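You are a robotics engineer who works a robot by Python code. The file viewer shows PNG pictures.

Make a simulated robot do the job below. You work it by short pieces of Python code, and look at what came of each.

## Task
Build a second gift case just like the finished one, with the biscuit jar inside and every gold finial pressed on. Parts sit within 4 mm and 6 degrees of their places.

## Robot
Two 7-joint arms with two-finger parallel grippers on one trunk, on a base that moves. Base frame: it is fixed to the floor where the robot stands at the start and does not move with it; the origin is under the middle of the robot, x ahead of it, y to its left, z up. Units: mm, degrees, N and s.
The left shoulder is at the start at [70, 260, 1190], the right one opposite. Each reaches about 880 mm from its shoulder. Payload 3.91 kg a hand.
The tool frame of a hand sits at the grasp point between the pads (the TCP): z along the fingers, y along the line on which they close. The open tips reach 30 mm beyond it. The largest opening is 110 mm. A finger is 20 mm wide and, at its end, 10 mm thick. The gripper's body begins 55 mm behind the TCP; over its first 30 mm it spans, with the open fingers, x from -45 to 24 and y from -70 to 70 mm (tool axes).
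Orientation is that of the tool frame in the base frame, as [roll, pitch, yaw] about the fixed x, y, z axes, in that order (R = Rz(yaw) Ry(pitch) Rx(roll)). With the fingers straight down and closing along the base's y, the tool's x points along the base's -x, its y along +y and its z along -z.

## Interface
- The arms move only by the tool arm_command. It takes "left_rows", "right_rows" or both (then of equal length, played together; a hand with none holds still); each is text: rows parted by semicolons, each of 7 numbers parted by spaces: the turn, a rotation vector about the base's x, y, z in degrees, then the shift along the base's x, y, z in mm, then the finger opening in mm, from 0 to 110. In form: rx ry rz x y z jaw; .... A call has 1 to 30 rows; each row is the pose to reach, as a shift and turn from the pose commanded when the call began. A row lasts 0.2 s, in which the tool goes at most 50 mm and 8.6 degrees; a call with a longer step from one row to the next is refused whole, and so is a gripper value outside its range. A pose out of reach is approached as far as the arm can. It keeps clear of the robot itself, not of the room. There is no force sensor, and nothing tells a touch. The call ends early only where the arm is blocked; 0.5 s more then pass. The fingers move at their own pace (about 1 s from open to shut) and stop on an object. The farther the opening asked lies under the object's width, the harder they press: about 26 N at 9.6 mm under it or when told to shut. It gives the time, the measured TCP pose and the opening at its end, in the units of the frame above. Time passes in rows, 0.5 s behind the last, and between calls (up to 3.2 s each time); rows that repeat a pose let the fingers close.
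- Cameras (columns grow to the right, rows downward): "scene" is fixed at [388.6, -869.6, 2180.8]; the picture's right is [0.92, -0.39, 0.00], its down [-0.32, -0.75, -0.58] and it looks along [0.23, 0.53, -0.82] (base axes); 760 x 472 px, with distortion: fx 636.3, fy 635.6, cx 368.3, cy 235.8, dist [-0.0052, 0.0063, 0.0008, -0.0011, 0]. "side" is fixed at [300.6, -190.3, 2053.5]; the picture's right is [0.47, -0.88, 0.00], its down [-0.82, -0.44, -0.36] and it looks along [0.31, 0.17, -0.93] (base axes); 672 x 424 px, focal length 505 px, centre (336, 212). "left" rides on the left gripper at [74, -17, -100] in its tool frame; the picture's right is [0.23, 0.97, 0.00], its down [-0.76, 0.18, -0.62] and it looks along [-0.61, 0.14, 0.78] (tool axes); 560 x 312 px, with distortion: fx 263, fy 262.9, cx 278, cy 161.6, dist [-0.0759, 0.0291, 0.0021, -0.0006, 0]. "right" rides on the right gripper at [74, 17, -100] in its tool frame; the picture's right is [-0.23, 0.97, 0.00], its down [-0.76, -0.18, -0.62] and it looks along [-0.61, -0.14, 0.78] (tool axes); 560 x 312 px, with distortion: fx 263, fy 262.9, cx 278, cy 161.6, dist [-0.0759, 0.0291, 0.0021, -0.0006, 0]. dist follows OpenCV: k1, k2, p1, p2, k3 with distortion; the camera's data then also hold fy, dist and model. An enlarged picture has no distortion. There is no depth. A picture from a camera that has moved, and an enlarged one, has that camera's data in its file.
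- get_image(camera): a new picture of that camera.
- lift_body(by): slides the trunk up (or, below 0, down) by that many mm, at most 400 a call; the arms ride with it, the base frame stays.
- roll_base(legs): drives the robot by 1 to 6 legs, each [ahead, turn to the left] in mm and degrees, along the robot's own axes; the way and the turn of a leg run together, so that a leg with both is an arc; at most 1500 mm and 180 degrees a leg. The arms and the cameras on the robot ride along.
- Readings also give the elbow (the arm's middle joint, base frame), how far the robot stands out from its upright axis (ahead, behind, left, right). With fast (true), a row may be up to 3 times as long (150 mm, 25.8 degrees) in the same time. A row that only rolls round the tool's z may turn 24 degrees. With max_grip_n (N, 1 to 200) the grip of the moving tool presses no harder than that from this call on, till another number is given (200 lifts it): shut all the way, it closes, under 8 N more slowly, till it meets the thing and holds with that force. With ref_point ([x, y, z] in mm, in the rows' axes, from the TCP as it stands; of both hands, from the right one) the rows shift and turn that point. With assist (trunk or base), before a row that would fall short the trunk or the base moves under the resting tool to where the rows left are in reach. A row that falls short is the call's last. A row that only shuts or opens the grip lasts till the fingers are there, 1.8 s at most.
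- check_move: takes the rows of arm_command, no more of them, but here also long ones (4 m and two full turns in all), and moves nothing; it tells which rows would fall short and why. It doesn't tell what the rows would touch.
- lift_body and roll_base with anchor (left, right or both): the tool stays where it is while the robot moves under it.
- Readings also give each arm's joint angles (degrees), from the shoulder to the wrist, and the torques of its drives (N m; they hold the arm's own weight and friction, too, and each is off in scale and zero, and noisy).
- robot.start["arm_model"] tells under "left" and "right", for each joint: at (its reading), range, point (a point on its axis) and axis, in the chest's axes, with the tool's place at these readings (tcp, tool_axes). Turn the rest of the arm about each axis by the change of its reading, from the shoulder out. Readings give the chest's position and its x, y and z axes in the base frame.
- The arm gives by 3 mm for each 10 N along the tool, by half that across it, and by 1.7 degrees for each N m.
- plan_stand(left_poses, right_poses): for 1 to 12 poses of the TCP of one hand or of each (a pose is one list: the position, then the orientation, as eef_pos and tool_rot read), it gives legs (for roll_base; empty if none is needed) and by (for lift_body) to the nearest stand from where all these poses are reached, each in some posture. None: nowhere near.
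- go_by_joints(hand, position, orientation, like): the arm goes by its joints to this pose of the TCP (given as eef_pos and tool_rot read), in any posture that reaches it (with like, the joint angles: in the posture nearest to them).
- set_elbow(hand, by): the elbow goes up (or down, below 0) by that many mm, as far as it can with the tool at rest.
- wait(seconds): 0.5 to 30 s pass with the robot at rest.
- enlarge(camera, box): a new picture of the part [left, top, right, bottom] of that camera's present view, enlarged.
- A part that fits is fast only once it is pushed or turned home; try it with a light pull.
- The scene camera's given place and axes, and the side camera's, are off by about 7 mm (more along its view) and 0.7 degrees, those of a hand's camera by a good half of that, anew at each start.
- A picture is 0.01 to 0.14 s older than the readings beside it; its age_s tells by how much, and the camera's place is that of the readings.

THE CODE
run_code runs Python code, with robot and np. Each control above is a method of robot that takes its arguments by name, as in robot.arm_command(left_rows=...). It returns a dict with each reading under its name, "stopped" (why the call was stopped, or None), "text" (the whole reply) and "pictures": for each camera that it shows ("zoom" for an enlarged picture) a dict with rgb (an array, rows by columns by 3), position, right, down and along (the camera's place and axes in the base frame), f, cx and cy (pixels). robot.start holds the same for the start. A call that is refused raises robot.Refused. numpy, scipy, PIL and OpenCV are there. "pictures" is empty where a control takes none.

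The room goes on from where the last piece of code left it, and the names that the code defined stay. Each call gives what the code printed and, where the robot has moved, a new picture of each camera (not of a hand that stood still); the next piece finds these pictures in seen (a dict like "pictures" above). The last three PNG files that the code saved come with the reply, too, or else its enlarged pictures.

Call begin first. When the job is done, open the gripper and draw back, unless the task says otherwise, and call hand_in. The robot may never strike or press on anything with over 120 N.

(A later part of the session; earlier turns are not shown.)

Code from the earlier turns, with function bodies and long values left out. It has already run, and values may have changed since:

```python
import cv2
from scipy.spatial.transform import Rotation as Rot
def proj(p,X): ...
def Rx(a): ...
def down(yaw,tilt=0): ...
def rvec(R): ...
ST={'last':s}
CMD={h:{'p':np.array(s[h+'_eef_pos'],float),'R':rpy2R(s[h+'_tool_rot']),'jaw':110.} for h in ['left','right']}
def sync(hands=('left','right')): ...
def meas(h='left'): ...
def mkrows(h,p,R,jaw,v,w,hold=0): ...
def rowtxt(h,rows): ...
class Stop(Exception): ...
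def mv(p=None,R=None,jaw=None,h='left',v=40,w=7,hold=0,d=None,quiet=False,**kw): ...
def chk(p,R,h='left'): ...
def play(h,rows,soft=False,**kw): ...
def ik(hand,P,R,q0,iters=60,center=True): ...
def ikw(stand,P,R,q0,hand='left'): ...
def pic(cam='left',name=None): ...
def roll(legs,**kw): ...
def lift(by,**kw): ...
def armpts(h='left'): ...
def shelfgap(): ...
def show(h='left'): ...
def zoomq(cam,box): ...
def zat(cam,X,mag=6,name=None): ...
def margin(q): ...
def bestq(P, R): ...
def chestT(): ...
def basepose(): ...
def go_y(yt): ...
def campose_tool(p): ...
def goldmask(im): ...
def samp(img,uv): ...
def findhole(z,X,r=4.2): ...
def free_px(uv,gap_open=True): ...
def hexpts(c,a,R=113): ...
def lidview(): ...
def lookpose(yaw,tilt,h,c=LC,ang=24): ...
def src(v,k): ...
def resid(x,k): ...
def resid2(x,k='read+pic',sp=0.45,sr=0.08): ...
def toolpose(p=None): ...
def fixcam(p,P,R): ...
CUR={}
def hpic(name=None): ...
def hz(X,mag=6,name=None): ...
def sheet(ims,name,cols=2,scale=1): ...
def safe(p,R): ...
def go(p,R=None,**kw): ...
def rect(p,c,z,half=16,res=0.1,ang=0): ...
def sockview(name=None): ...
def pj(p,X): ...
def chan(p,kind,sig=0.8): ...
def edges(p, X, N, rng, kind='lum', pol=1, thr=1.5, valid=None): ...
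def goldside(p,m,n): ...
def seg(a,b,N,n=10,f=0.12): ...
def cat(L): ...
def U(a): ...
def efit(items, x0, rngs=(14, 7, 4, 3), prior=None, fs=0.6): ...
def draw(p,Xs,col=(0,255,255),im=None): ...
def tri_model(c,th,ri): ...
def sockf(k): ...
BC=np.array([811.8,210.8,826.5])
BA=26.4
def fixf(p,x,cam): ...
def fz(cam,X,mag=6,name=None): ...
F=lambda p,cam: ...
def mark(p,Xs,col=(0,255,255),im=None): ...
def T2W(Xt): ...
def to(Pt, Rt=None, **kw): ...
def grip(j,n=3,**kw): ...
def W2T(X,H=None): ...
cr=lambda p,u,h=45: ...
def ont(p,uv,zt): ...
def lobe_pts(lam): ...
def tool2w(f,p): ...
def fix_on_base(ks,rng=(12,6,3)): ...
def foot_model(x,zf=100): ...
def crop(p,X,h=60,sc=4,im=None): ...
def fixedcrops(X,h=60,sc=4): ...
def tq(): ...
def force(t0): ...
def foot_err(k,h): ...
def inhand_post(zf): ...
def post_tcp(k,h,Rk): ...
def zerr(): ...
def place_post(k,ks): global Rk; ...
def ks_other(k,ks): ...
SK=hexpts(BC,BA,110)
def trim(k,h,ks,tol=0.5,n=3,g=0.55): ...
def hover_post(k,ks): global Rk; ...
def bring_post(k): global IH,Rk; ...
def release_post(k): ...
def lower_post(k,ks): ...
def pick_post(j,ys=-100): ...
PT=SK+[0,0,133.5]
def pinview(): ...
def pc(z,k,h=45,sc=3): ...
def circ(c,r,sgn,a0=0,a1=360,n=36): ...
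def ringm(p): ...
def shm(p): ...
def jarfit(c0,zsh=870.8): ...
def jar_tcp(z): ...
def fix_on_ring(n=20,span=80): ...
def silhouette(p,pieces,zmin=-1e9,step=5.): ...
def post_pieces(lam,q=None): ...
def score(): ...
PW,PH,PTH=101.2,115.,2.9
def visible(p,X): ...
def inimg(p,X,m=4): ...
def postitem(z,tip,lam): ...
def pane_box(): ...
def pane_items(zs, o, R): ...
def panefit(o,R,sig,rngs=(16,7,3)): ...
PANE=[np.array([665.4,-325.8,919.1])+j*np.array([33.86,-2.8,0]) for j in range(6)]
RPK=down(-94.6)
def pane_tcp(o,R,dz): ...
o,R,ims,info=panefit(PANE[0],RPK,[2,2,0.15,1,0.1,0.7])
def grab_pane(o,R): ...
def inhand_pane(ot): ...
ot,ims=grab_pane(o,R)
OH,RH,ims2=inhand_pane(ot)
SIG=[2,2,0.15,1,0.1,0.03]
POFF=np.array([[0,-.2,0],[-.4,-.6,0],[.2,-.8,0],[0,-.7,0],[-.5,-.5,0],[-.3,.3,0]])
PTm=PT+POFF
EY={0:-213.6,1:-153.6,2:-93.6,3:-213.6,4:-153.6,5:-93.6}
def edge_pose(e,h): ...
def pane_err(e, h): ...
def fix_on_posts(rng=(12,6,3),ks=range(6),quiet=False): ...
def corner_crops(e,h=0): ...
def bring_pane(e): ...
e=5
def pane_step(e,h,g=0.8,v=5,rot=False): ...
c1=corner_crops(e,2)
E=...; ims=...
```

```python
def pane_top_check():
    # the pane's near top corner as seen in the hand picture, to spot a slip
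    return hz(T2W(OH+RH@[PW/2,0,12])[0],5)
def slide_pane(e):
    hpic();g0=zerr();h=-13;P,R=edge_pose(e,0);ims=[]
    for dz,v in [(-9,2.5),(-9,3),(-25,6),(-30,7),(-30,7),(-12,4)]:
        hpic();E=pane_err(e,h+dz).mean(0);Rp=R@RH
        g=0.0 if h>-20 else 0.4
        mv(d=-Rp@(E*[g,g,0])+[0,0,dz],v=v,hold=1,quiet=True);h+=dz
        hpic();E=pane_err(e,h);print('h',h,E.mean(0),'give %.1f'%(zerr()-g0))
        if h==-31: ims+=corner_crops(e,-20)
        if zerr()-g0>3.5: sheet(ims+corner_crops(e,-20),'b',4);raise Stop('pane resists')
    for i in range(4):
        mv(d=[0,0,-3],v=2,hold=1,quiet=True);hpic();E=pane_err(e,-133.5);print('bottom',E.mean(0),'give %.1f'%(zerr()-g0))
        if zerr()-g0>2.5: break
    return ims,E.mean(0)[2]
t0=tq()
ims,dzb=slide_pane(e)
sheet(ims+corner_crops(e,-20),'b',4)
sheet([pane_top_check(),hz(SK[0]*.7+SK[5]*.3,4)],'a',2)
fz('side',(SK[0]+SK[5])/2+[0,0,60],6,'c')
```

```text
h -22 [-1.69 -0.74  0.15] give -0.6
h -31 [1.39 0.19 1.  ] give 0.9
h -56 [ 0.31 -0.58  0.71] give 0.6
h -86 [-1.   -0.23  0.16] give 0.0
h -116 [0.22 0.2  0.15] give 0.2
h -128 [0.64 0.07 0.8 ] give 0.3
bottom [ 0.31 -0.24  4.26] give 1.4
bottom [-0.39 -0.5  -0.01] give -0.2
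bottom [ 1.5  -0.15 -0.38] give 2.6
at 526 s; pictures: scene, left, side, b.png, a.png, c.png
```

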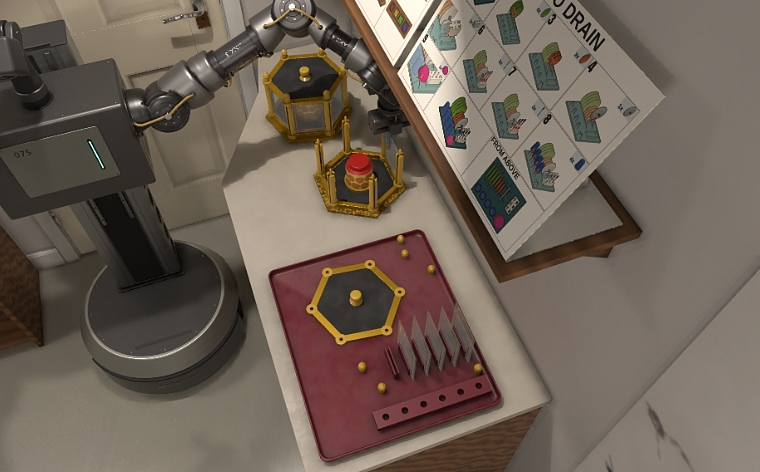

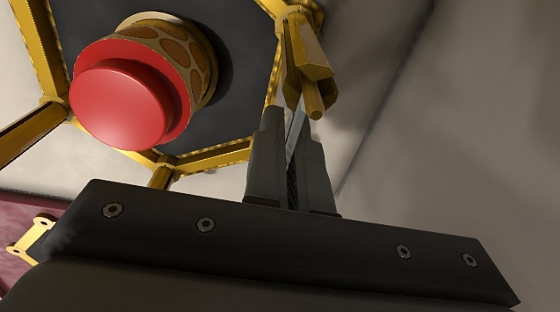

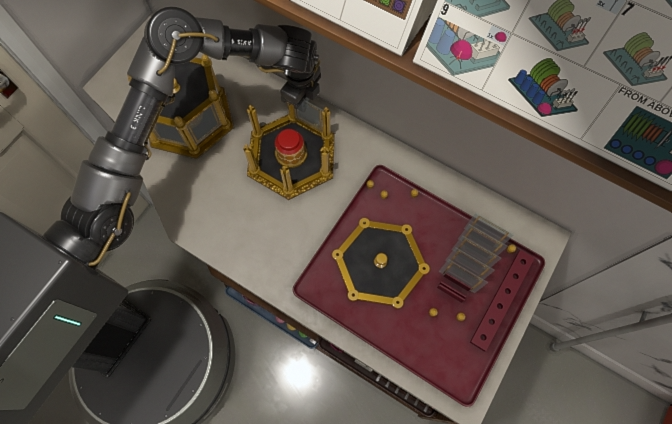

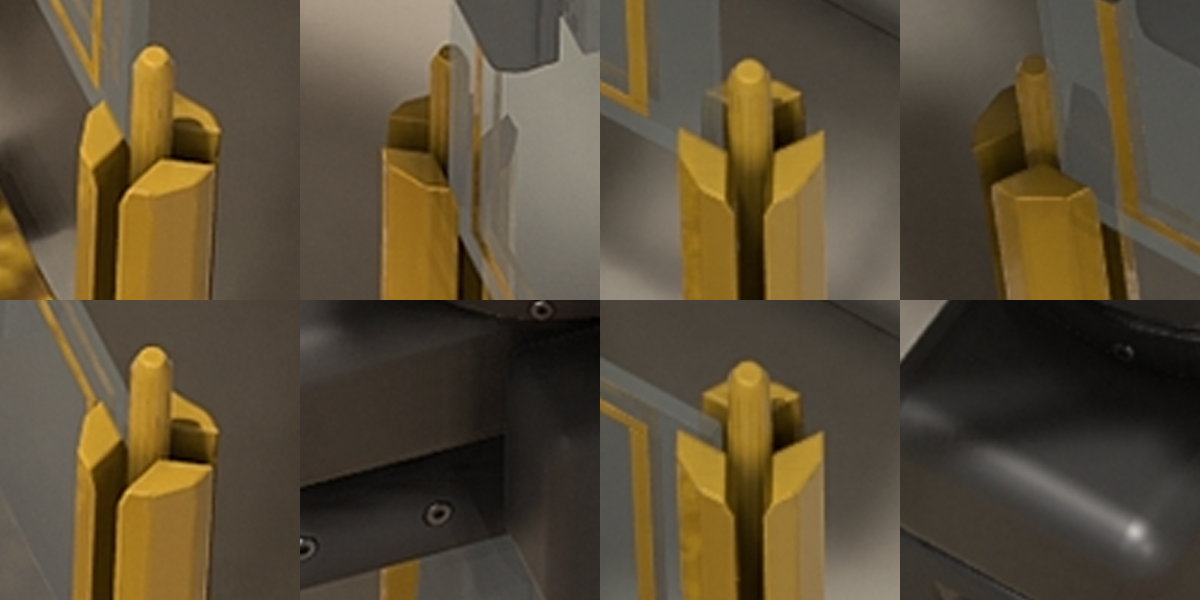

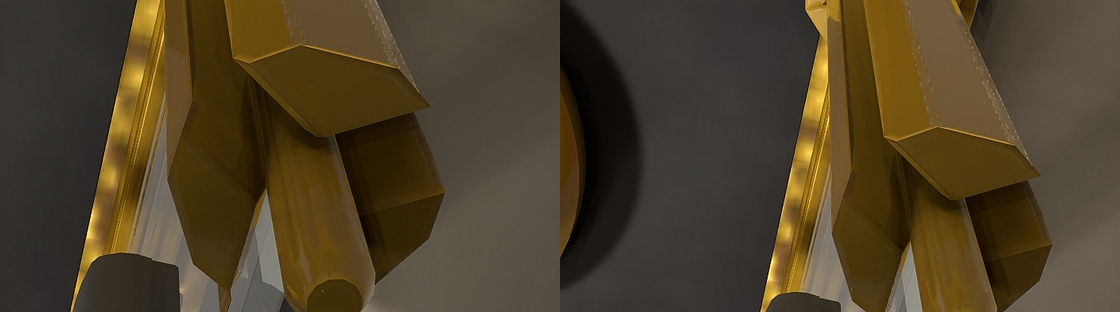

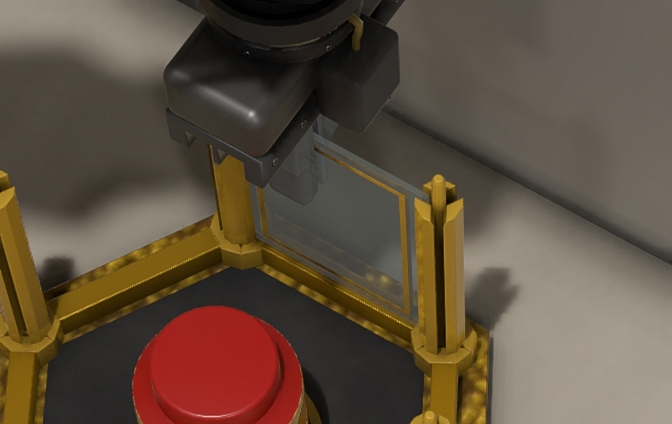

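```python
def release_pane():
    mv(d=[0,0,2],quiet=True)
    grip(8,2,quiet=True);grip(16,2,quiet=True)
    mv(d=[0,0,45],v=10,quiet=True);mv(d=[0,0,60],v=25,hold=1)
def fetch_pane(j):
    global OH,RH
    go([760,basepose()[1]-290,1045],down(-124),quiet=True)
    go_y(-30)
    go(pane_tcp(PANE[j],RPK,70),RPK,jaw=16,quiet=True)
    mv(d=[0,0,-28],v=14,hold=1,quiet=True)
    o,R,ims0,info=panefit(PANE[j],RPK,SIG)
    if info['inl']<60: sheet(ims0+[CUR['p']],'a',2);raise Stop('pane not found')
    ot,ims=grab_pane(o,R)
    go([640,-300,CMD['left']['p'][2]],hold=1,quiet=True)
    OH,RH,ims2=inhand_pane(ot)
    sheet(ims[:2]+ims2[:2],'a',2)
release_pane()
fz('side',(SK[0]+SK[5])/2+[0,0,60],6,'c')
fetch_pane(1)
e=0
bring_pane(e)
x,ims=fix_on_posts();print(pane_err(e,16))
E,ims=pane_step(e,3,rot=True)
sheet(corner_crops(e,2)+ims,'b',4)
```

```text
t=531.5 left p=[ 905.7  220.9 1033.9] err=[-2.24 -1.68  1.2 ] rerr=[-0.14 -0.04  0.07] gap=15.4 q=[ 11 127 -47  76 -67  43  66] el=[ 702  370 1326] cz=1118.4 shelf=[25, 38]
roll [96.0, -31.2, -93.7] None [442.0, 284.0, 706.0, 477.0]
pane [-0.99  0.14  0.01 -0.07 -0.13  0.01] {'n': 147, 'tot': 175, 'med': 0.13, 'inl': 142}
pane [ 0.9   1.66 -0.    0.03  0.02 -2.16] {'n': 129, 'tot': 158, 'med': 0.11, 'inl': 107}
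pane [-1.   -0.16  0.01 -0.05 -0.05 -0.  ] {'n': 105, 'tot': 119, 'med': 0.09, 'inl': 93}
pane in tool before closing [-14.69  -0.27  -9.96] [-0.17 -0.26 -2.03]
t=541.9 left p=[ 700.  -315.6  909.5] err=[-1.93 -0.61 -0.9 ] rerr=[ 0.33  0.21 -0.03] gap=2.4 q=[ 22 118 -44 119 -61  14 105] el=[ 701  -99 1276] cz=1120.6 shelf=[55, 75]
t=545.2 left p=[ 701.5 -315.1 1049.8] err=[-0.43 -0.11 -0.6 ] rerr=[0.22 0.11 0.17] gap=2.4 q=[ 20 133 -30 114 -68  34 101] el=[ 648  -78 1360] cz=1120.8 shelf=[40, 58]
pane [-0.17 -0.03  0.   -0.04 -0.13 -0.05] {'n': 117, 'tot': 117, 'med': 0.08, 'inl': 114}
in hand [-14.87  -0.03  -9.96] [-0.04 -0.13 -0.05]
roll [130.5, 457.0, -93.6] None [442.0, 284.0, 712.0, 477.0]
t=554.2 left p=[ 878.   280.4 1080.3] err=[ 1.26 -1.14 -0.07] rerr=[-0.12 -0.12  0.06] gap=2.4 q=[ 17 138 -58  87 -59  47 -51] el=[ 657  423 1384] cz=1121.1 shelf=[45, 11]
posts 0:[-0.21  0.82] 31/71 | 3:[-0.18 -0.6 ] 53/67 | 4:[ 0.18 -0.54] 56/79 => [ 0.42 -0.31  0.49]
[[ 1.71  0.54 -0.81]
 [ 1.71  0.67 -1.1 ]]
posts 0:[0.03 0.39] 27/76 | 3:[ 0.2  -0.44] 54/68 | 4:[ 0.3  -0.42] 55/79 => [ 0.4  -0.33  0.15]
h 3 near [ 1.46 -0.18 -0.17] far [ 1.46 -0.06 -0.37] give -0.5
at 555 s; pictures: scene, left, side, c.png, a.png
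```

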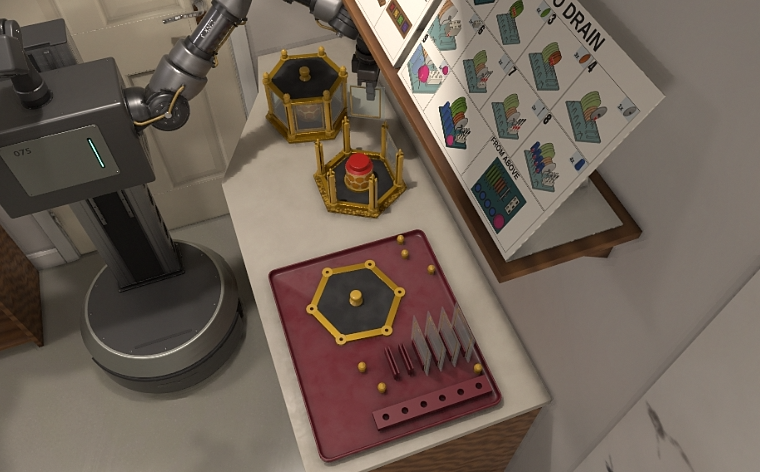

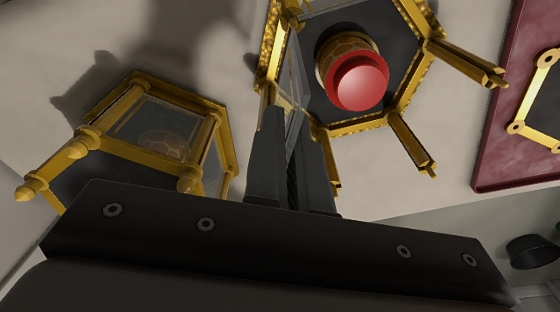

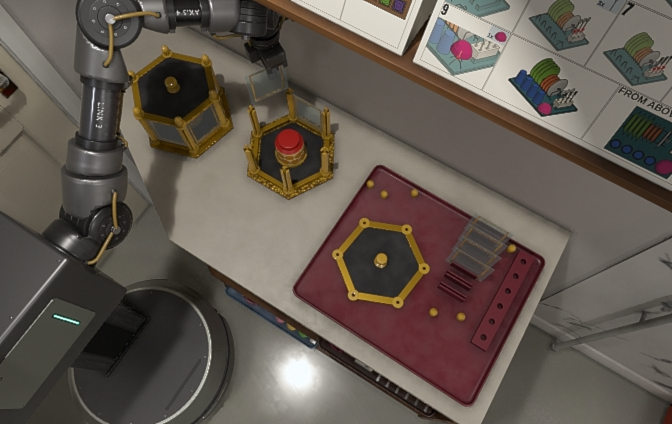

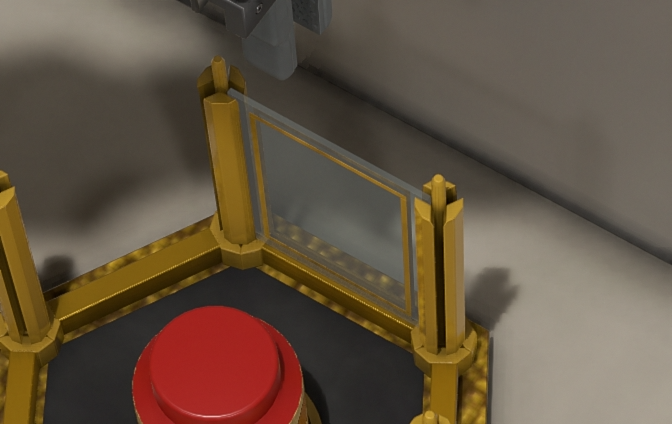

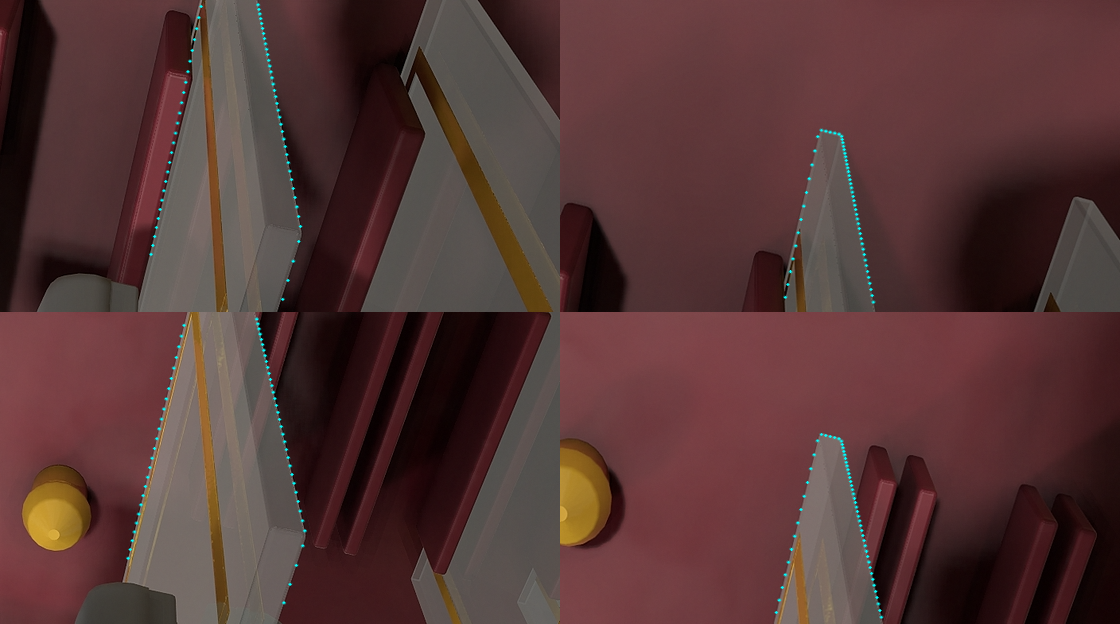

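```python
def panefit(o,R,sig,rngs=(16,7,3)):
    hpic();zs=[hz(o+R@[PW/2,0,12],5),hz(o+R@[PW/2,0,PH-20],6),hz(o+R@[-PW/2+15,0,0],4)]
    mask=(np.array(sig)>0.05)*1.
    def its_(o,R): return [(z,(lambda f:lambda x:f(x*mask))(f),op) for z,f,op in pane_items(zs,o,R)]
    x,info=efit(its_(o,R),np.zeros(6),rngs=rngs,prior=lambda x:np.array(x)/sig);x=x*mask
    o2=o+R@x[:3];R2=R@Rot.from_rotvec(x[3:],degrees=True).as_matrix()
    its=its_(o2,R2)
    x2,info=efit(its,np.zeros(6),rngs=(5,3),prior=lambda y:(np.array(y)+x)/sig);x2=x2*mask
    print('pane',x+x2,info)
    return o2+R2@x2[:3],R2@Rot.from_rotvec(x2[3:],degrees=True).as_matrix(),[draw(it[0],it[1](x2)[0]) for it in its],info
E,ims=pane_step(e,1,g=0.7)
c1=corner_crops(e,2)
if np.abs(E[:,:2]).max()<1.5:
    E,ims=pane_step(e,-13,g=0.6)
sheet(c1+corner_crops(e,-10),'b',4);sheet(ims[:1],'a',1)
```

```text
posts 0:[-1.18  1.31] 28/77 | 3:[-0.32  0.65] 54/68 | 4:[-0.4   0.87] 43/82 => [-0.92  0.45 -0.62]
h 1 near [ 0.45  0.55 -0.06] far [ 0.45  0.75 -0.21] give -2.1
posts 0:[0.02 1.02] 31/86 | 3:[0.54 0.37] 55/69 | 4:[0.5  0.54] 55/85 => [ 0.32  0.3  -0.22]
h -13 near [-0.32  0.9  -0.89] far [-0.32  0.98 -1.09] give -1.6
at 557 s; pictures: scene, left, side, b.png, a.png
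```

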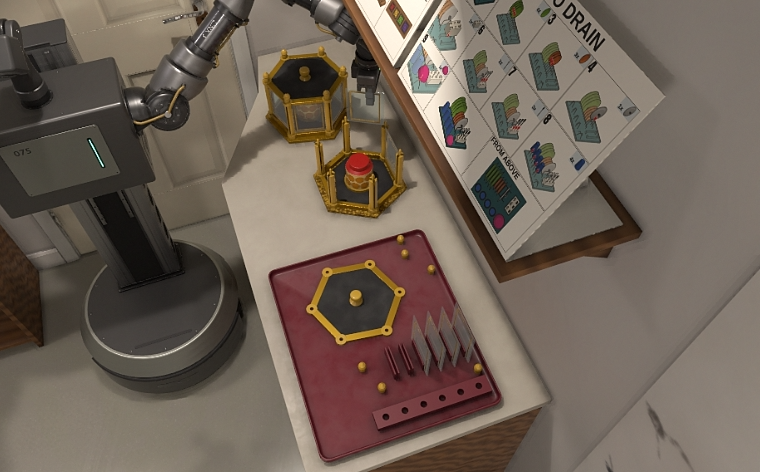

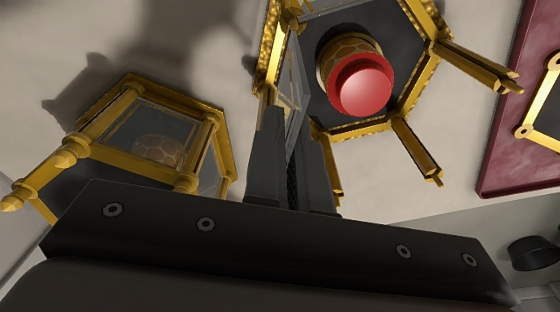

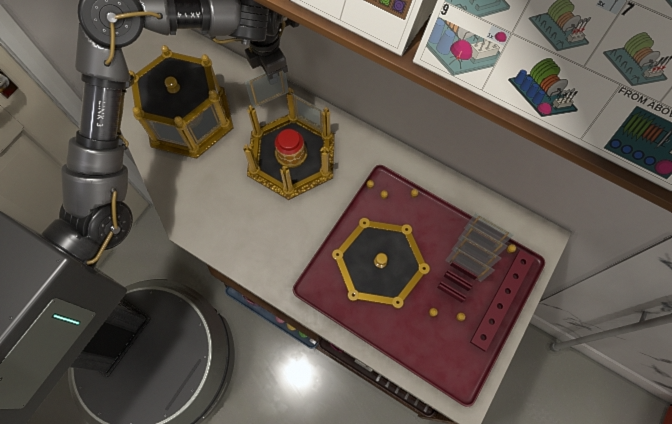

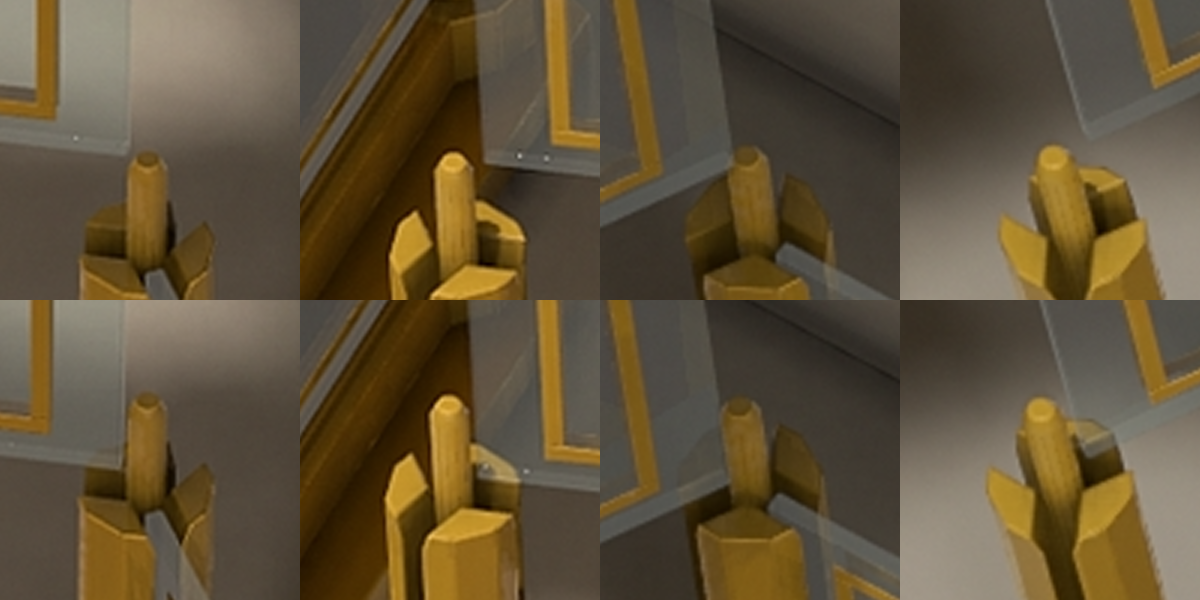

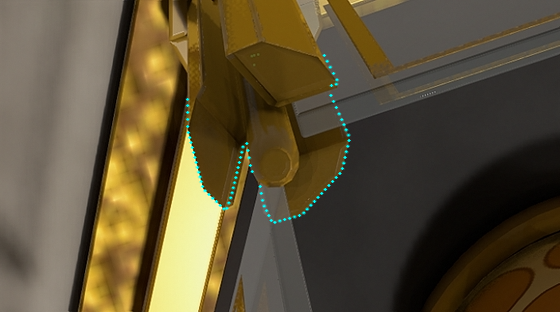

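```python
def slide_pane(e):
    g0=np.clip(zerr(),-1.5,1.5) if False else zerr();h=-13;P,R=edge_pose(e,0);ims=[];Rp=R@RH
    gs=[g0]
    for dz,v,g in [(-9,2.5,.7),(-9,3,.3),(-25,6,.3),(-30,7,.3),(-30,7,.3),(-12,4,.3)]:
        E=pane_err(e,h+dz).mean(0)
        mv(d=-Rp@(E*[g,g,0])+[0,0,dz],v=v,hold=1,quiet=True);h+=dz
        hpic();E=pane_err(e,h);g0=np.median(gs);print('h',h,E.mean(0),'give %.1f'%(zerr()-g0))
        if h==-31: ims+=corner_crops(e,-20)
        if zerr()-g0>3.5: sheet(ims+corner_crops(e,-20),'b',4);raise Stop('pane resists')
        gs.append(zerr())
    g0=np.median(gs)
    for i in range(4):
        mv(d=[0,0,-3],v=2,hold=1,quiet=True);hpic();E=pane_err(e,-133.5);print('bottom',E.mean(0),'give %.1f'%(zerr()-g0))
        if zerr()-g0>2.5 and E.mean(0)[2]<2: break
    return ims,E.mean(0)[2]
def finish_pane(e):
    ims,dzb=slide_pane(e)
    if abs(dzb)>2.5: sheet(ims+corner_crops(e,-20),'b',4);raise Stop('pane not home')
    release_pane()
    sheet(ims+corner_crops(e,-20),'b',4)
finish_pane(e)
fz('scene',(SK[0]+SK[1])/2+[0,0,50],6,'c')
```

```text
h -22 [ 0.05 -0.5  -0.08] give 0.3
h -31 [-0.28  0.6   0.43] give 1.2
h -56 [-0.11  0.34 -0.72] give -0.6
h -86 [0.56 0.12 0.4 ] give 0.0
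h -116 [-0.09 -0.4   0.72] give 0.8
h -128 [-0.06  0.34  0.81] give 1.2
bottom [0.52 0.02 3.48] give 0.8
bottom [ 0.15 -0.3   0.75] give 1.6
bottom [-0.23 -0.33 -0.95] give 3.1
t=572.2 left p=[ 877.3  281.2 1034.8] err=[ 1.61 -2.79 -0.9 ] rerr=[-0.   -0.12  0.02] gap=15.7 q=[ 20 135 -60  91 -57  41 -48] el=[ 672  430 1359] cz=1120.1 shelf=[34, 32]
at 572 s; pictures: scene, left, side, b.png, c.png
```

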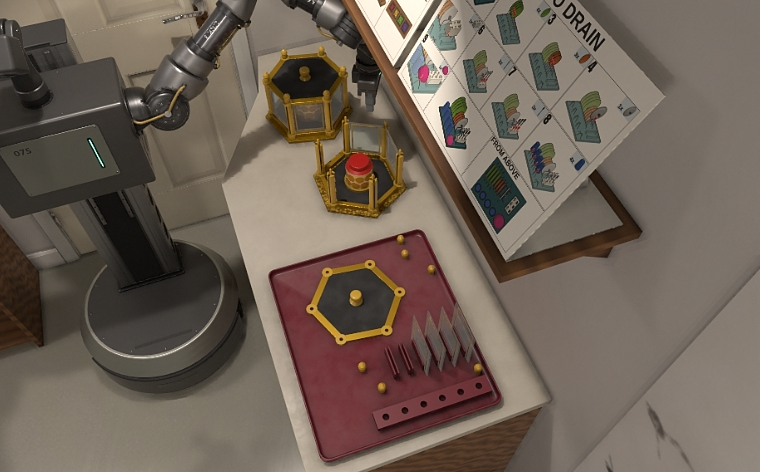

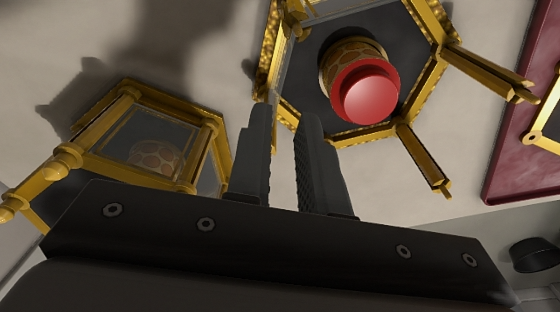

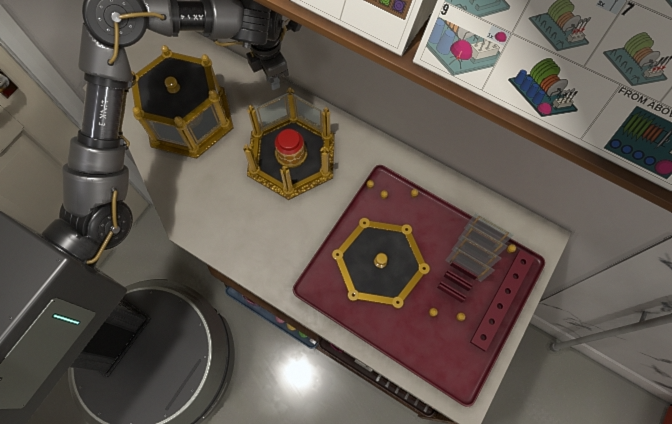

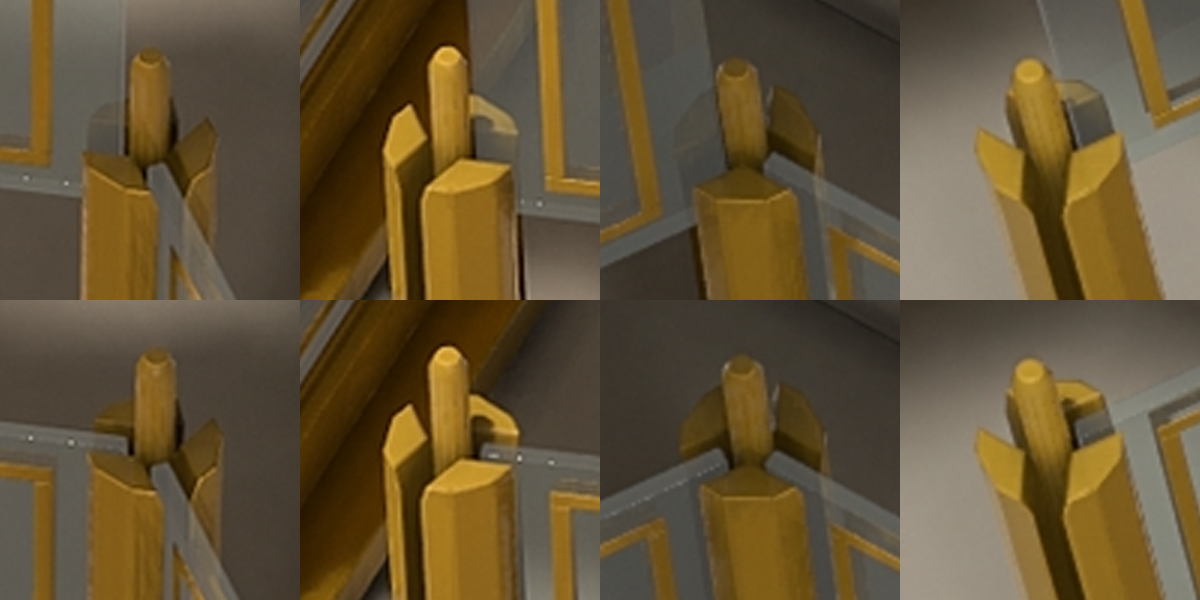

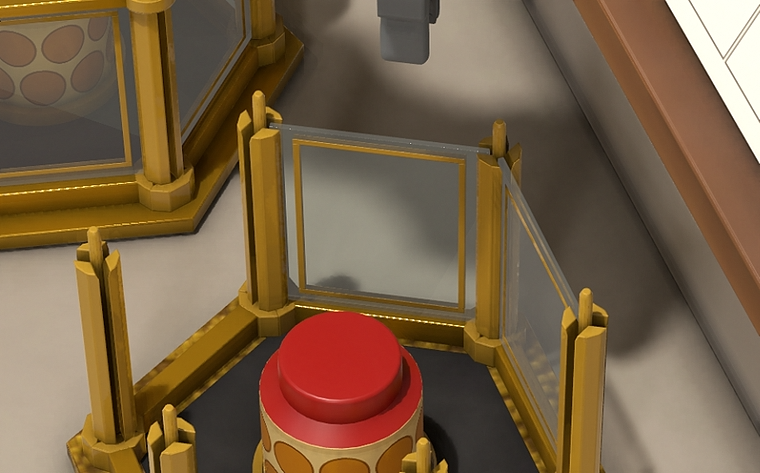

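```python
def fixed_survey(show_=None):
    out={};ims=[]
    for c in('scene','side'):
        z=fz(c,BC+[0,0,125],6) if c=='side' else fz(c,BC+[0,0,125],5.4)
        res=[]
        for k in range(6):
            X,T,N=silhouette(z,[V+PT[k] for V in post_pieces(BA+60*k+60)],PT[k][2]-30,step=2)
            f=lambda x,X=X,T=T,N=N:(X+np.r_[x,0],T,N)
            x,info=efit([(z,f,dict(kind='lum',pol=0,thr=2))],PTm[k][:2]-PT[k][:2]+FB.get((c,k),0),rngs=(3.5,2.5,2),prior=lambda x:np.array(x)/6,fs=0.4)
            res.append(np.r_[x-FB.get((c,k),0),info['inl']/info['tot']]);ims.append(crop(z,PT[k]-[0,0,8],25,5))
            u=pj(z,f(x)[0]);u0=np.round(pj(z,PT[k]-[0,0,8])[0])
            for q in (u-u0+25)*5: cv2.circle(ims[-1],(int(q[0]),int(q[1])),1,(0,255,255),-1)
        out[c]=np.array(res);print(c,out[c].round(2).tolist())
    if show_: sheet(ims,show_,6)
    return out
FB={}
fetch_pane(2)
FS=fixed_survey('c')
```

```text
roll [103.3, -28.3, -92.6] None [442.0, 284.0, 708.0, 477.0]
pane [-0.76 -0.38  0.01 -0.05 -0.04  0.  ] {'n': 141, 'tot': 168, 'med': 0.14, 'inl': 140}
pane [ 0.25 -0.15  0.02 -0.09 -0.17  0.  ] {'n': 127, 'tot': 155, 'med': 0.09, 'inl': 120}
pane [-0.24  0.53 -0.    0.06  0.11  0.  ] {'n': 92, 'tot': 117, 'med': 0.05, 'inl': 86}
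pane in tool before closing [-15.81   0.58  -9.  ] [-0.21  0.07  0.25]
t=584.1 left p=[ 733.5 -316.3  910.7] err=[ 0.2  -1.02  1.21] rerr=[ 0.01 -0.09 -0.18] gap=2.4 q=[ 23 115 -42 112 -65  15 100] el=[ 712  -92 1261] cz=1120.3 shelf=[65, 85]
t=587.4 left p=[ 733.5 -318.1 1049.5] err=[ 0.2  -2.82  0.01] rerr=[ 0.01 -0.09 -0.18] gap=2.4 q=[ 17 131 -29 108 -70  34  96] el=[ 658  -80 1353] cz=1120.2 shelf=[32, 50]
pane [-0.35  0.05  0.   -0.01  0.28 -0.05] {'n': 118, 'tot': 118, 'med': 0.08, 'inl': 115}
in hand [-16.16   0.05  -9.  ] [-0.01  0.28 -0.05]
scene [[0.53, -0.33, 0.61], [-0.51, 0.84, 0.38], [2.37, 2.04, 0.3], [-0.56, 0.65, 0.45], [-0.4, -0.16, 1.0], [-0.34, 0.67, 0.82]]
side [[3.24, 1.46, 0.19], [0.17, -0.06, 0.42], [-0.16, -1.12, 0.74], [0.0, 0.0, 0.0], [-0.39, -0.25, 0.59], [-0.97, 0.09, 0.57]]
at 589 s; pictures: scene, right, left, side, a.png, c.png
```

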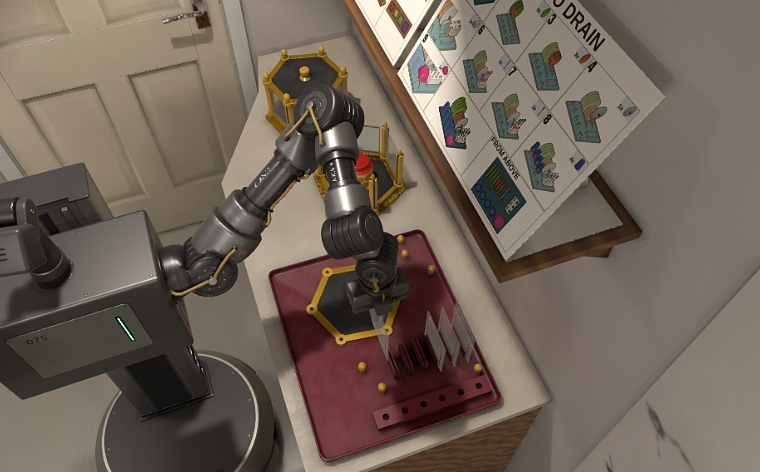

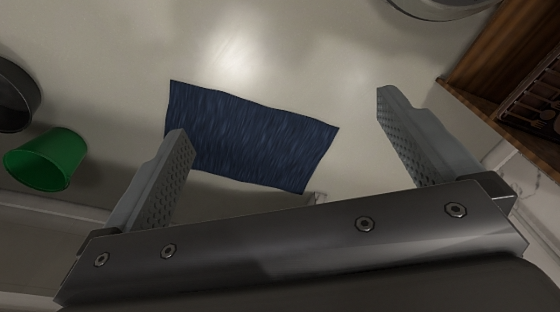

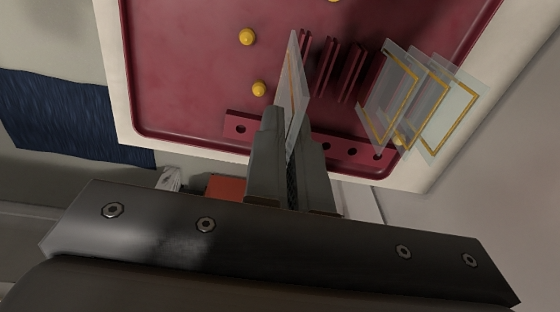

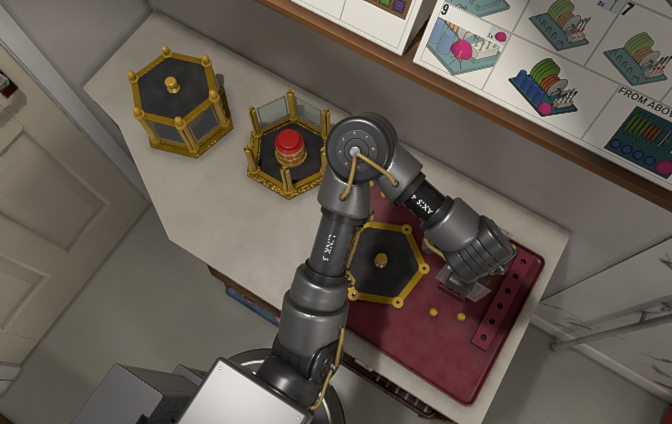

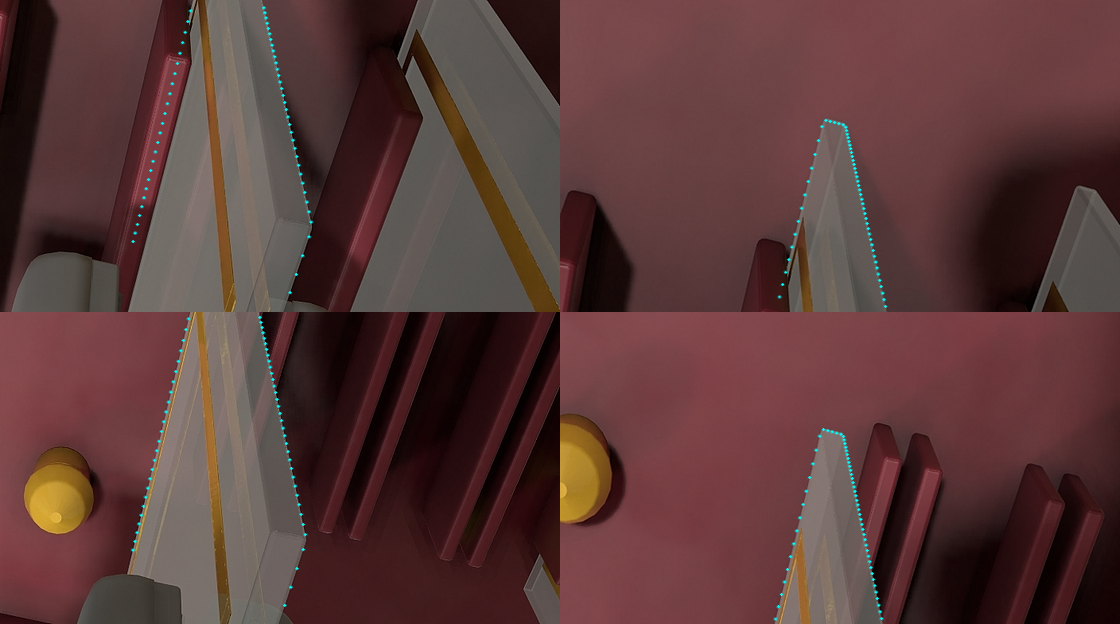

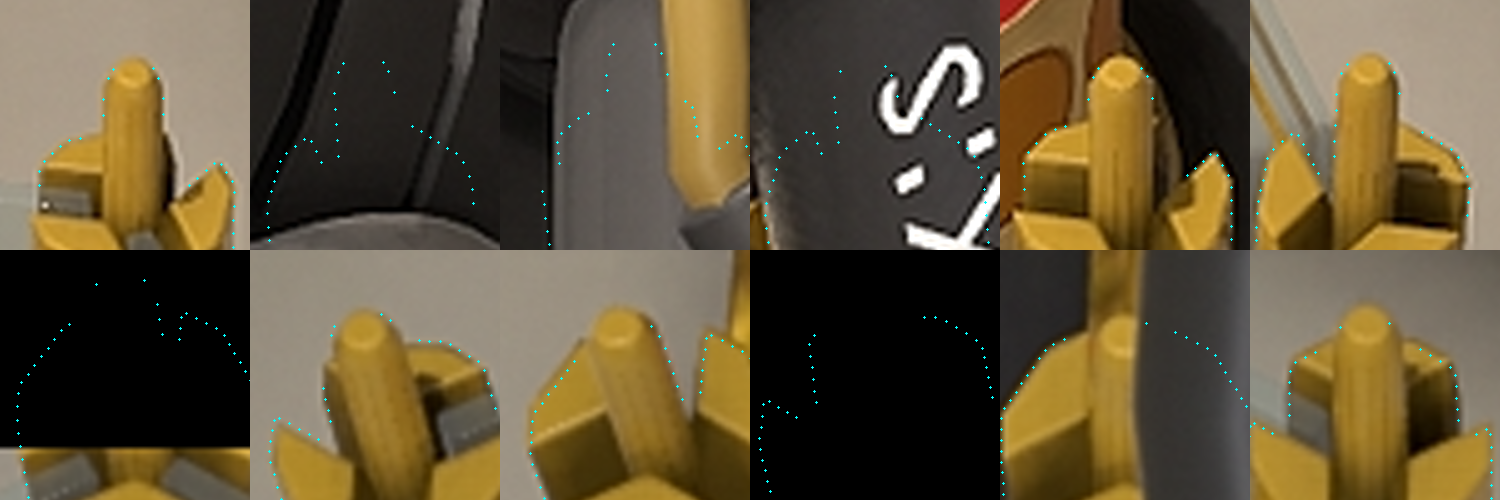

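```python
FBI={'scene':np.array([0,.35]),'side':np.array([-.35,-.2])}
def fixed_pins(ks,update=True,show_=None):
    ims=[]
    for k in ks:
        res=[];w=[]
        for c in('scene','side'):
            z=fz(c,PT[k],6)
            X,T,N=silhouette(z,[V+PT[k] for V in post_pieces(BA+60*k+60)],PT[k][2]-26,step=1.5)
            f=lambda x,X=X,T=T,N=N:(X+np.r_[x,0],T,N)
            x,info=efit([(z,f,dict(kind='gold',pol=1,thr=4))],POFF[k][:2]+FBI[c],rngs=(5,3,2),prior=lambda x:np.array(x)/6,fs=0.4)
            q=info['inl']/info['tot'];res.append(x-FBI[c]);w.append(q if q>0.45 else 0)
            im=crop(z,PT[k]-[0,0,8],25,5);u=pj(z,f(x)[0]);u0=np.round(pj(z,PT[k]-[0,0,8])[0])
            for p_ in (u-u0+25)*5: cv2.circle(im,(int(p_[0]),int(p_[1])),1,(0,255,255),-1)
            ims.append(im)
        print('pin',k,np.round(res,2).tolist(),np.round(w,2),'was',POFF[k][:2])
        if update and sum(w)>0:
            POFF[k][:2]=np.average(res,0,w);PTm[k]=PT[k]+POFF[k]
    if show_: sheet(ims,show_,6 if len(ks)>2 else 4)
    return ims
def approach_pane(e):
    bring_pane(e)
    i0=fixed_pins([e,(e+1)%6])
    x,ims=fix_on_posts();print(pane_err(e,16))
    E,ims=pane_step(e,5,rot=True)
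    E,ims=pane_step(e,1,g=0.6)
    if np.abs(E[:,:2]).max()<1.5:
        E,ims=pane_step(e,-13,g=0.6)
    sheet(i0+corner_crops(e,-10),'b',4);sheet(ims[:2],'a',2)
    return E
e=1
E=approach_pane(e)
```

```text
roll [123.7, 459.7, -92.8] None [445.0, 284.0, 693.0, 477.0]
t=595.8 left p=[ 783.7  302.3 1080.8] err=[-0.03 -0.39 -0.42] rerr=[ 0.07 -0.17 -0.08] gap=2.4 q=[ 32 143 -50 110 -70  38  20] el=[ 636  504 1373] cz=1121.6 shelf=[69, 41]
pin 1 [[-0.28, -1.54], [0.07, -0.05]] [0.73 0.  ] was [-0.4 -0.6]
pin 2 [[0.43, -1.08], [0.57, -0.39]] [0.83 0.8 ] was [ 0.2 -0.8]
posts 1:[-0.16  1.28] 41/71 | 4:[0.23 0.97] 56/68 | 5:[0.02 0.84] 29/79 => [0.12 1.32 0.4 ]
[[-0.94  0.7  -1.17]
 [-0.94  1.36 -1.47]]
posts 1:[0.12 0.8 ] 46/74 | 4:[0.39 0.08] 56/69 | 5:[0.27 0.13] 30/79 => [0.33 0.96 0.83]
h 5 near [ 1.21 -0.43 -0.2 ] far [ 1.21  0.22 -0.34] give -0.5
posts 1:[0.11 0.66] 21/78 | 4:[-0.92 -0.67] 63/68 | 5:[-0.76 -0.44] 37/80 => [-0.83  0.25  0.74]
h 1 near [ 0.87 -1.76  0.88] far [ 0.87 -1.17  0.8 ] give 0.3
at 597 s; pictures: scene, right, left, side, b.png, a.png
```

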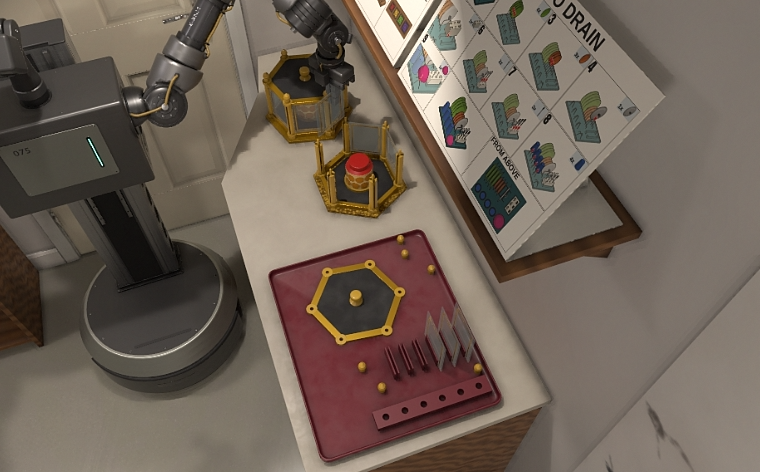

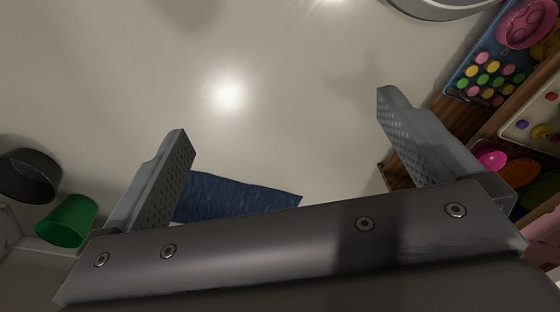

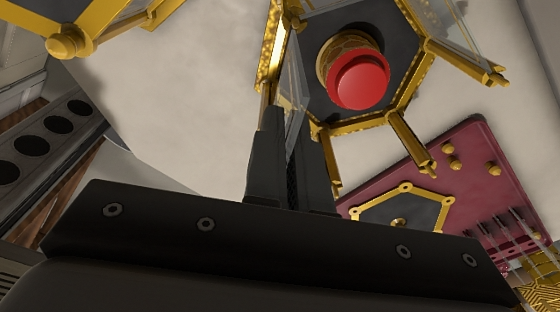

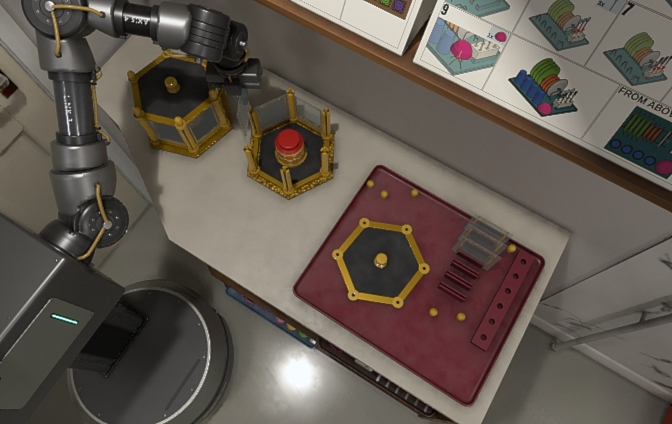

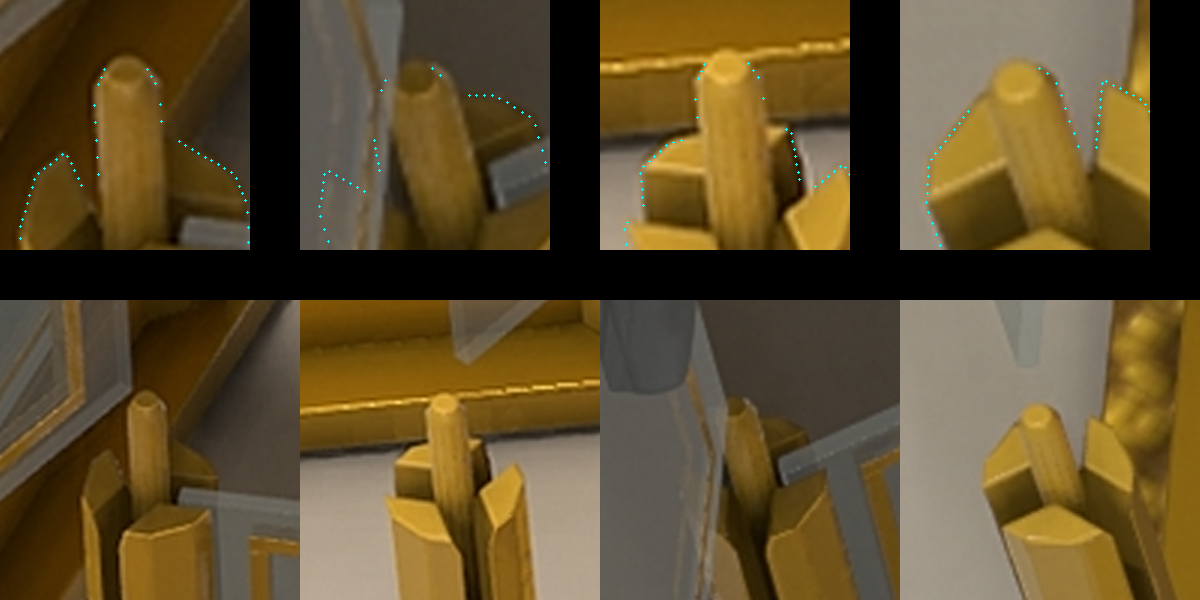

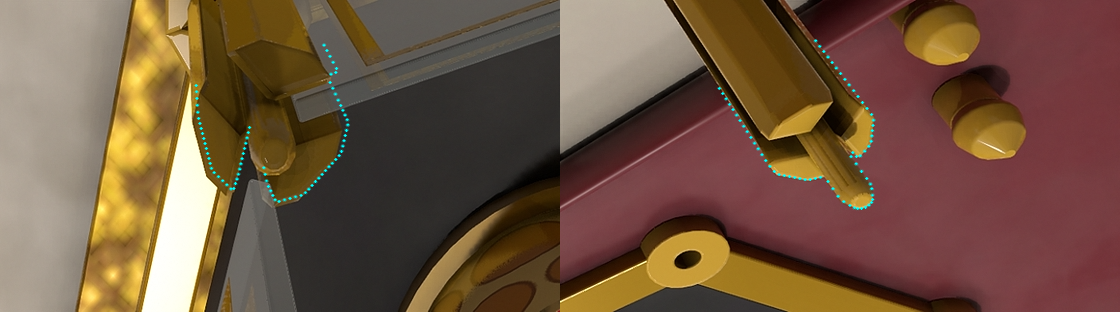

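```python
POFF[1][:2]=[-0.3,-1.0];PTm[1]=PT[1]+POFF[1]
x,ims=fix_on_posts(rng=(8,4,3));print(pane_err(e,1))
E,ims=pane_step(e,-6,g=0.7)
E,ims=pane_step(e,-13,g=0.6)
sheet(corner_crops(e,-10),'b',4);sheet(ims[:2],'a',2)
```

```text
posts 1:[-1.1   0.17] 42/78 | 4:[-0.92 -0.67] 64/68 | 5:[-0.76 -0.44] 36/80 => [-0.85  0.34  0.83]
[[ 0.75 -1.19  0.79]
 [ 0.75 -1.06  0.71]]
posts 1:[ 0.08 -0.66] 50/82 | 4:[ 0.13 -1.13] 59/70 | 5:[ 0.2  -1.06] 33/83 => [ 0.17 -0.57  0.45]
h -6 near [ 0.42 -1.17  0.61] far [ 0.42 -1.05  0.48] give 0.5
posts 1:[-0.05 -0.01] 49/84 | 4:[-0.23 -1.29] 60/71 | 5:[ 0.11 -1.13] 34/86 => [-0.03  0.07  1.04]
h -13 near [ 0.68 -0.33 -0.05] far [ 0.68 -0.13 -0.33] give 1.0
at 599 s; pictures: scene, left, side, b.png, a.png
```

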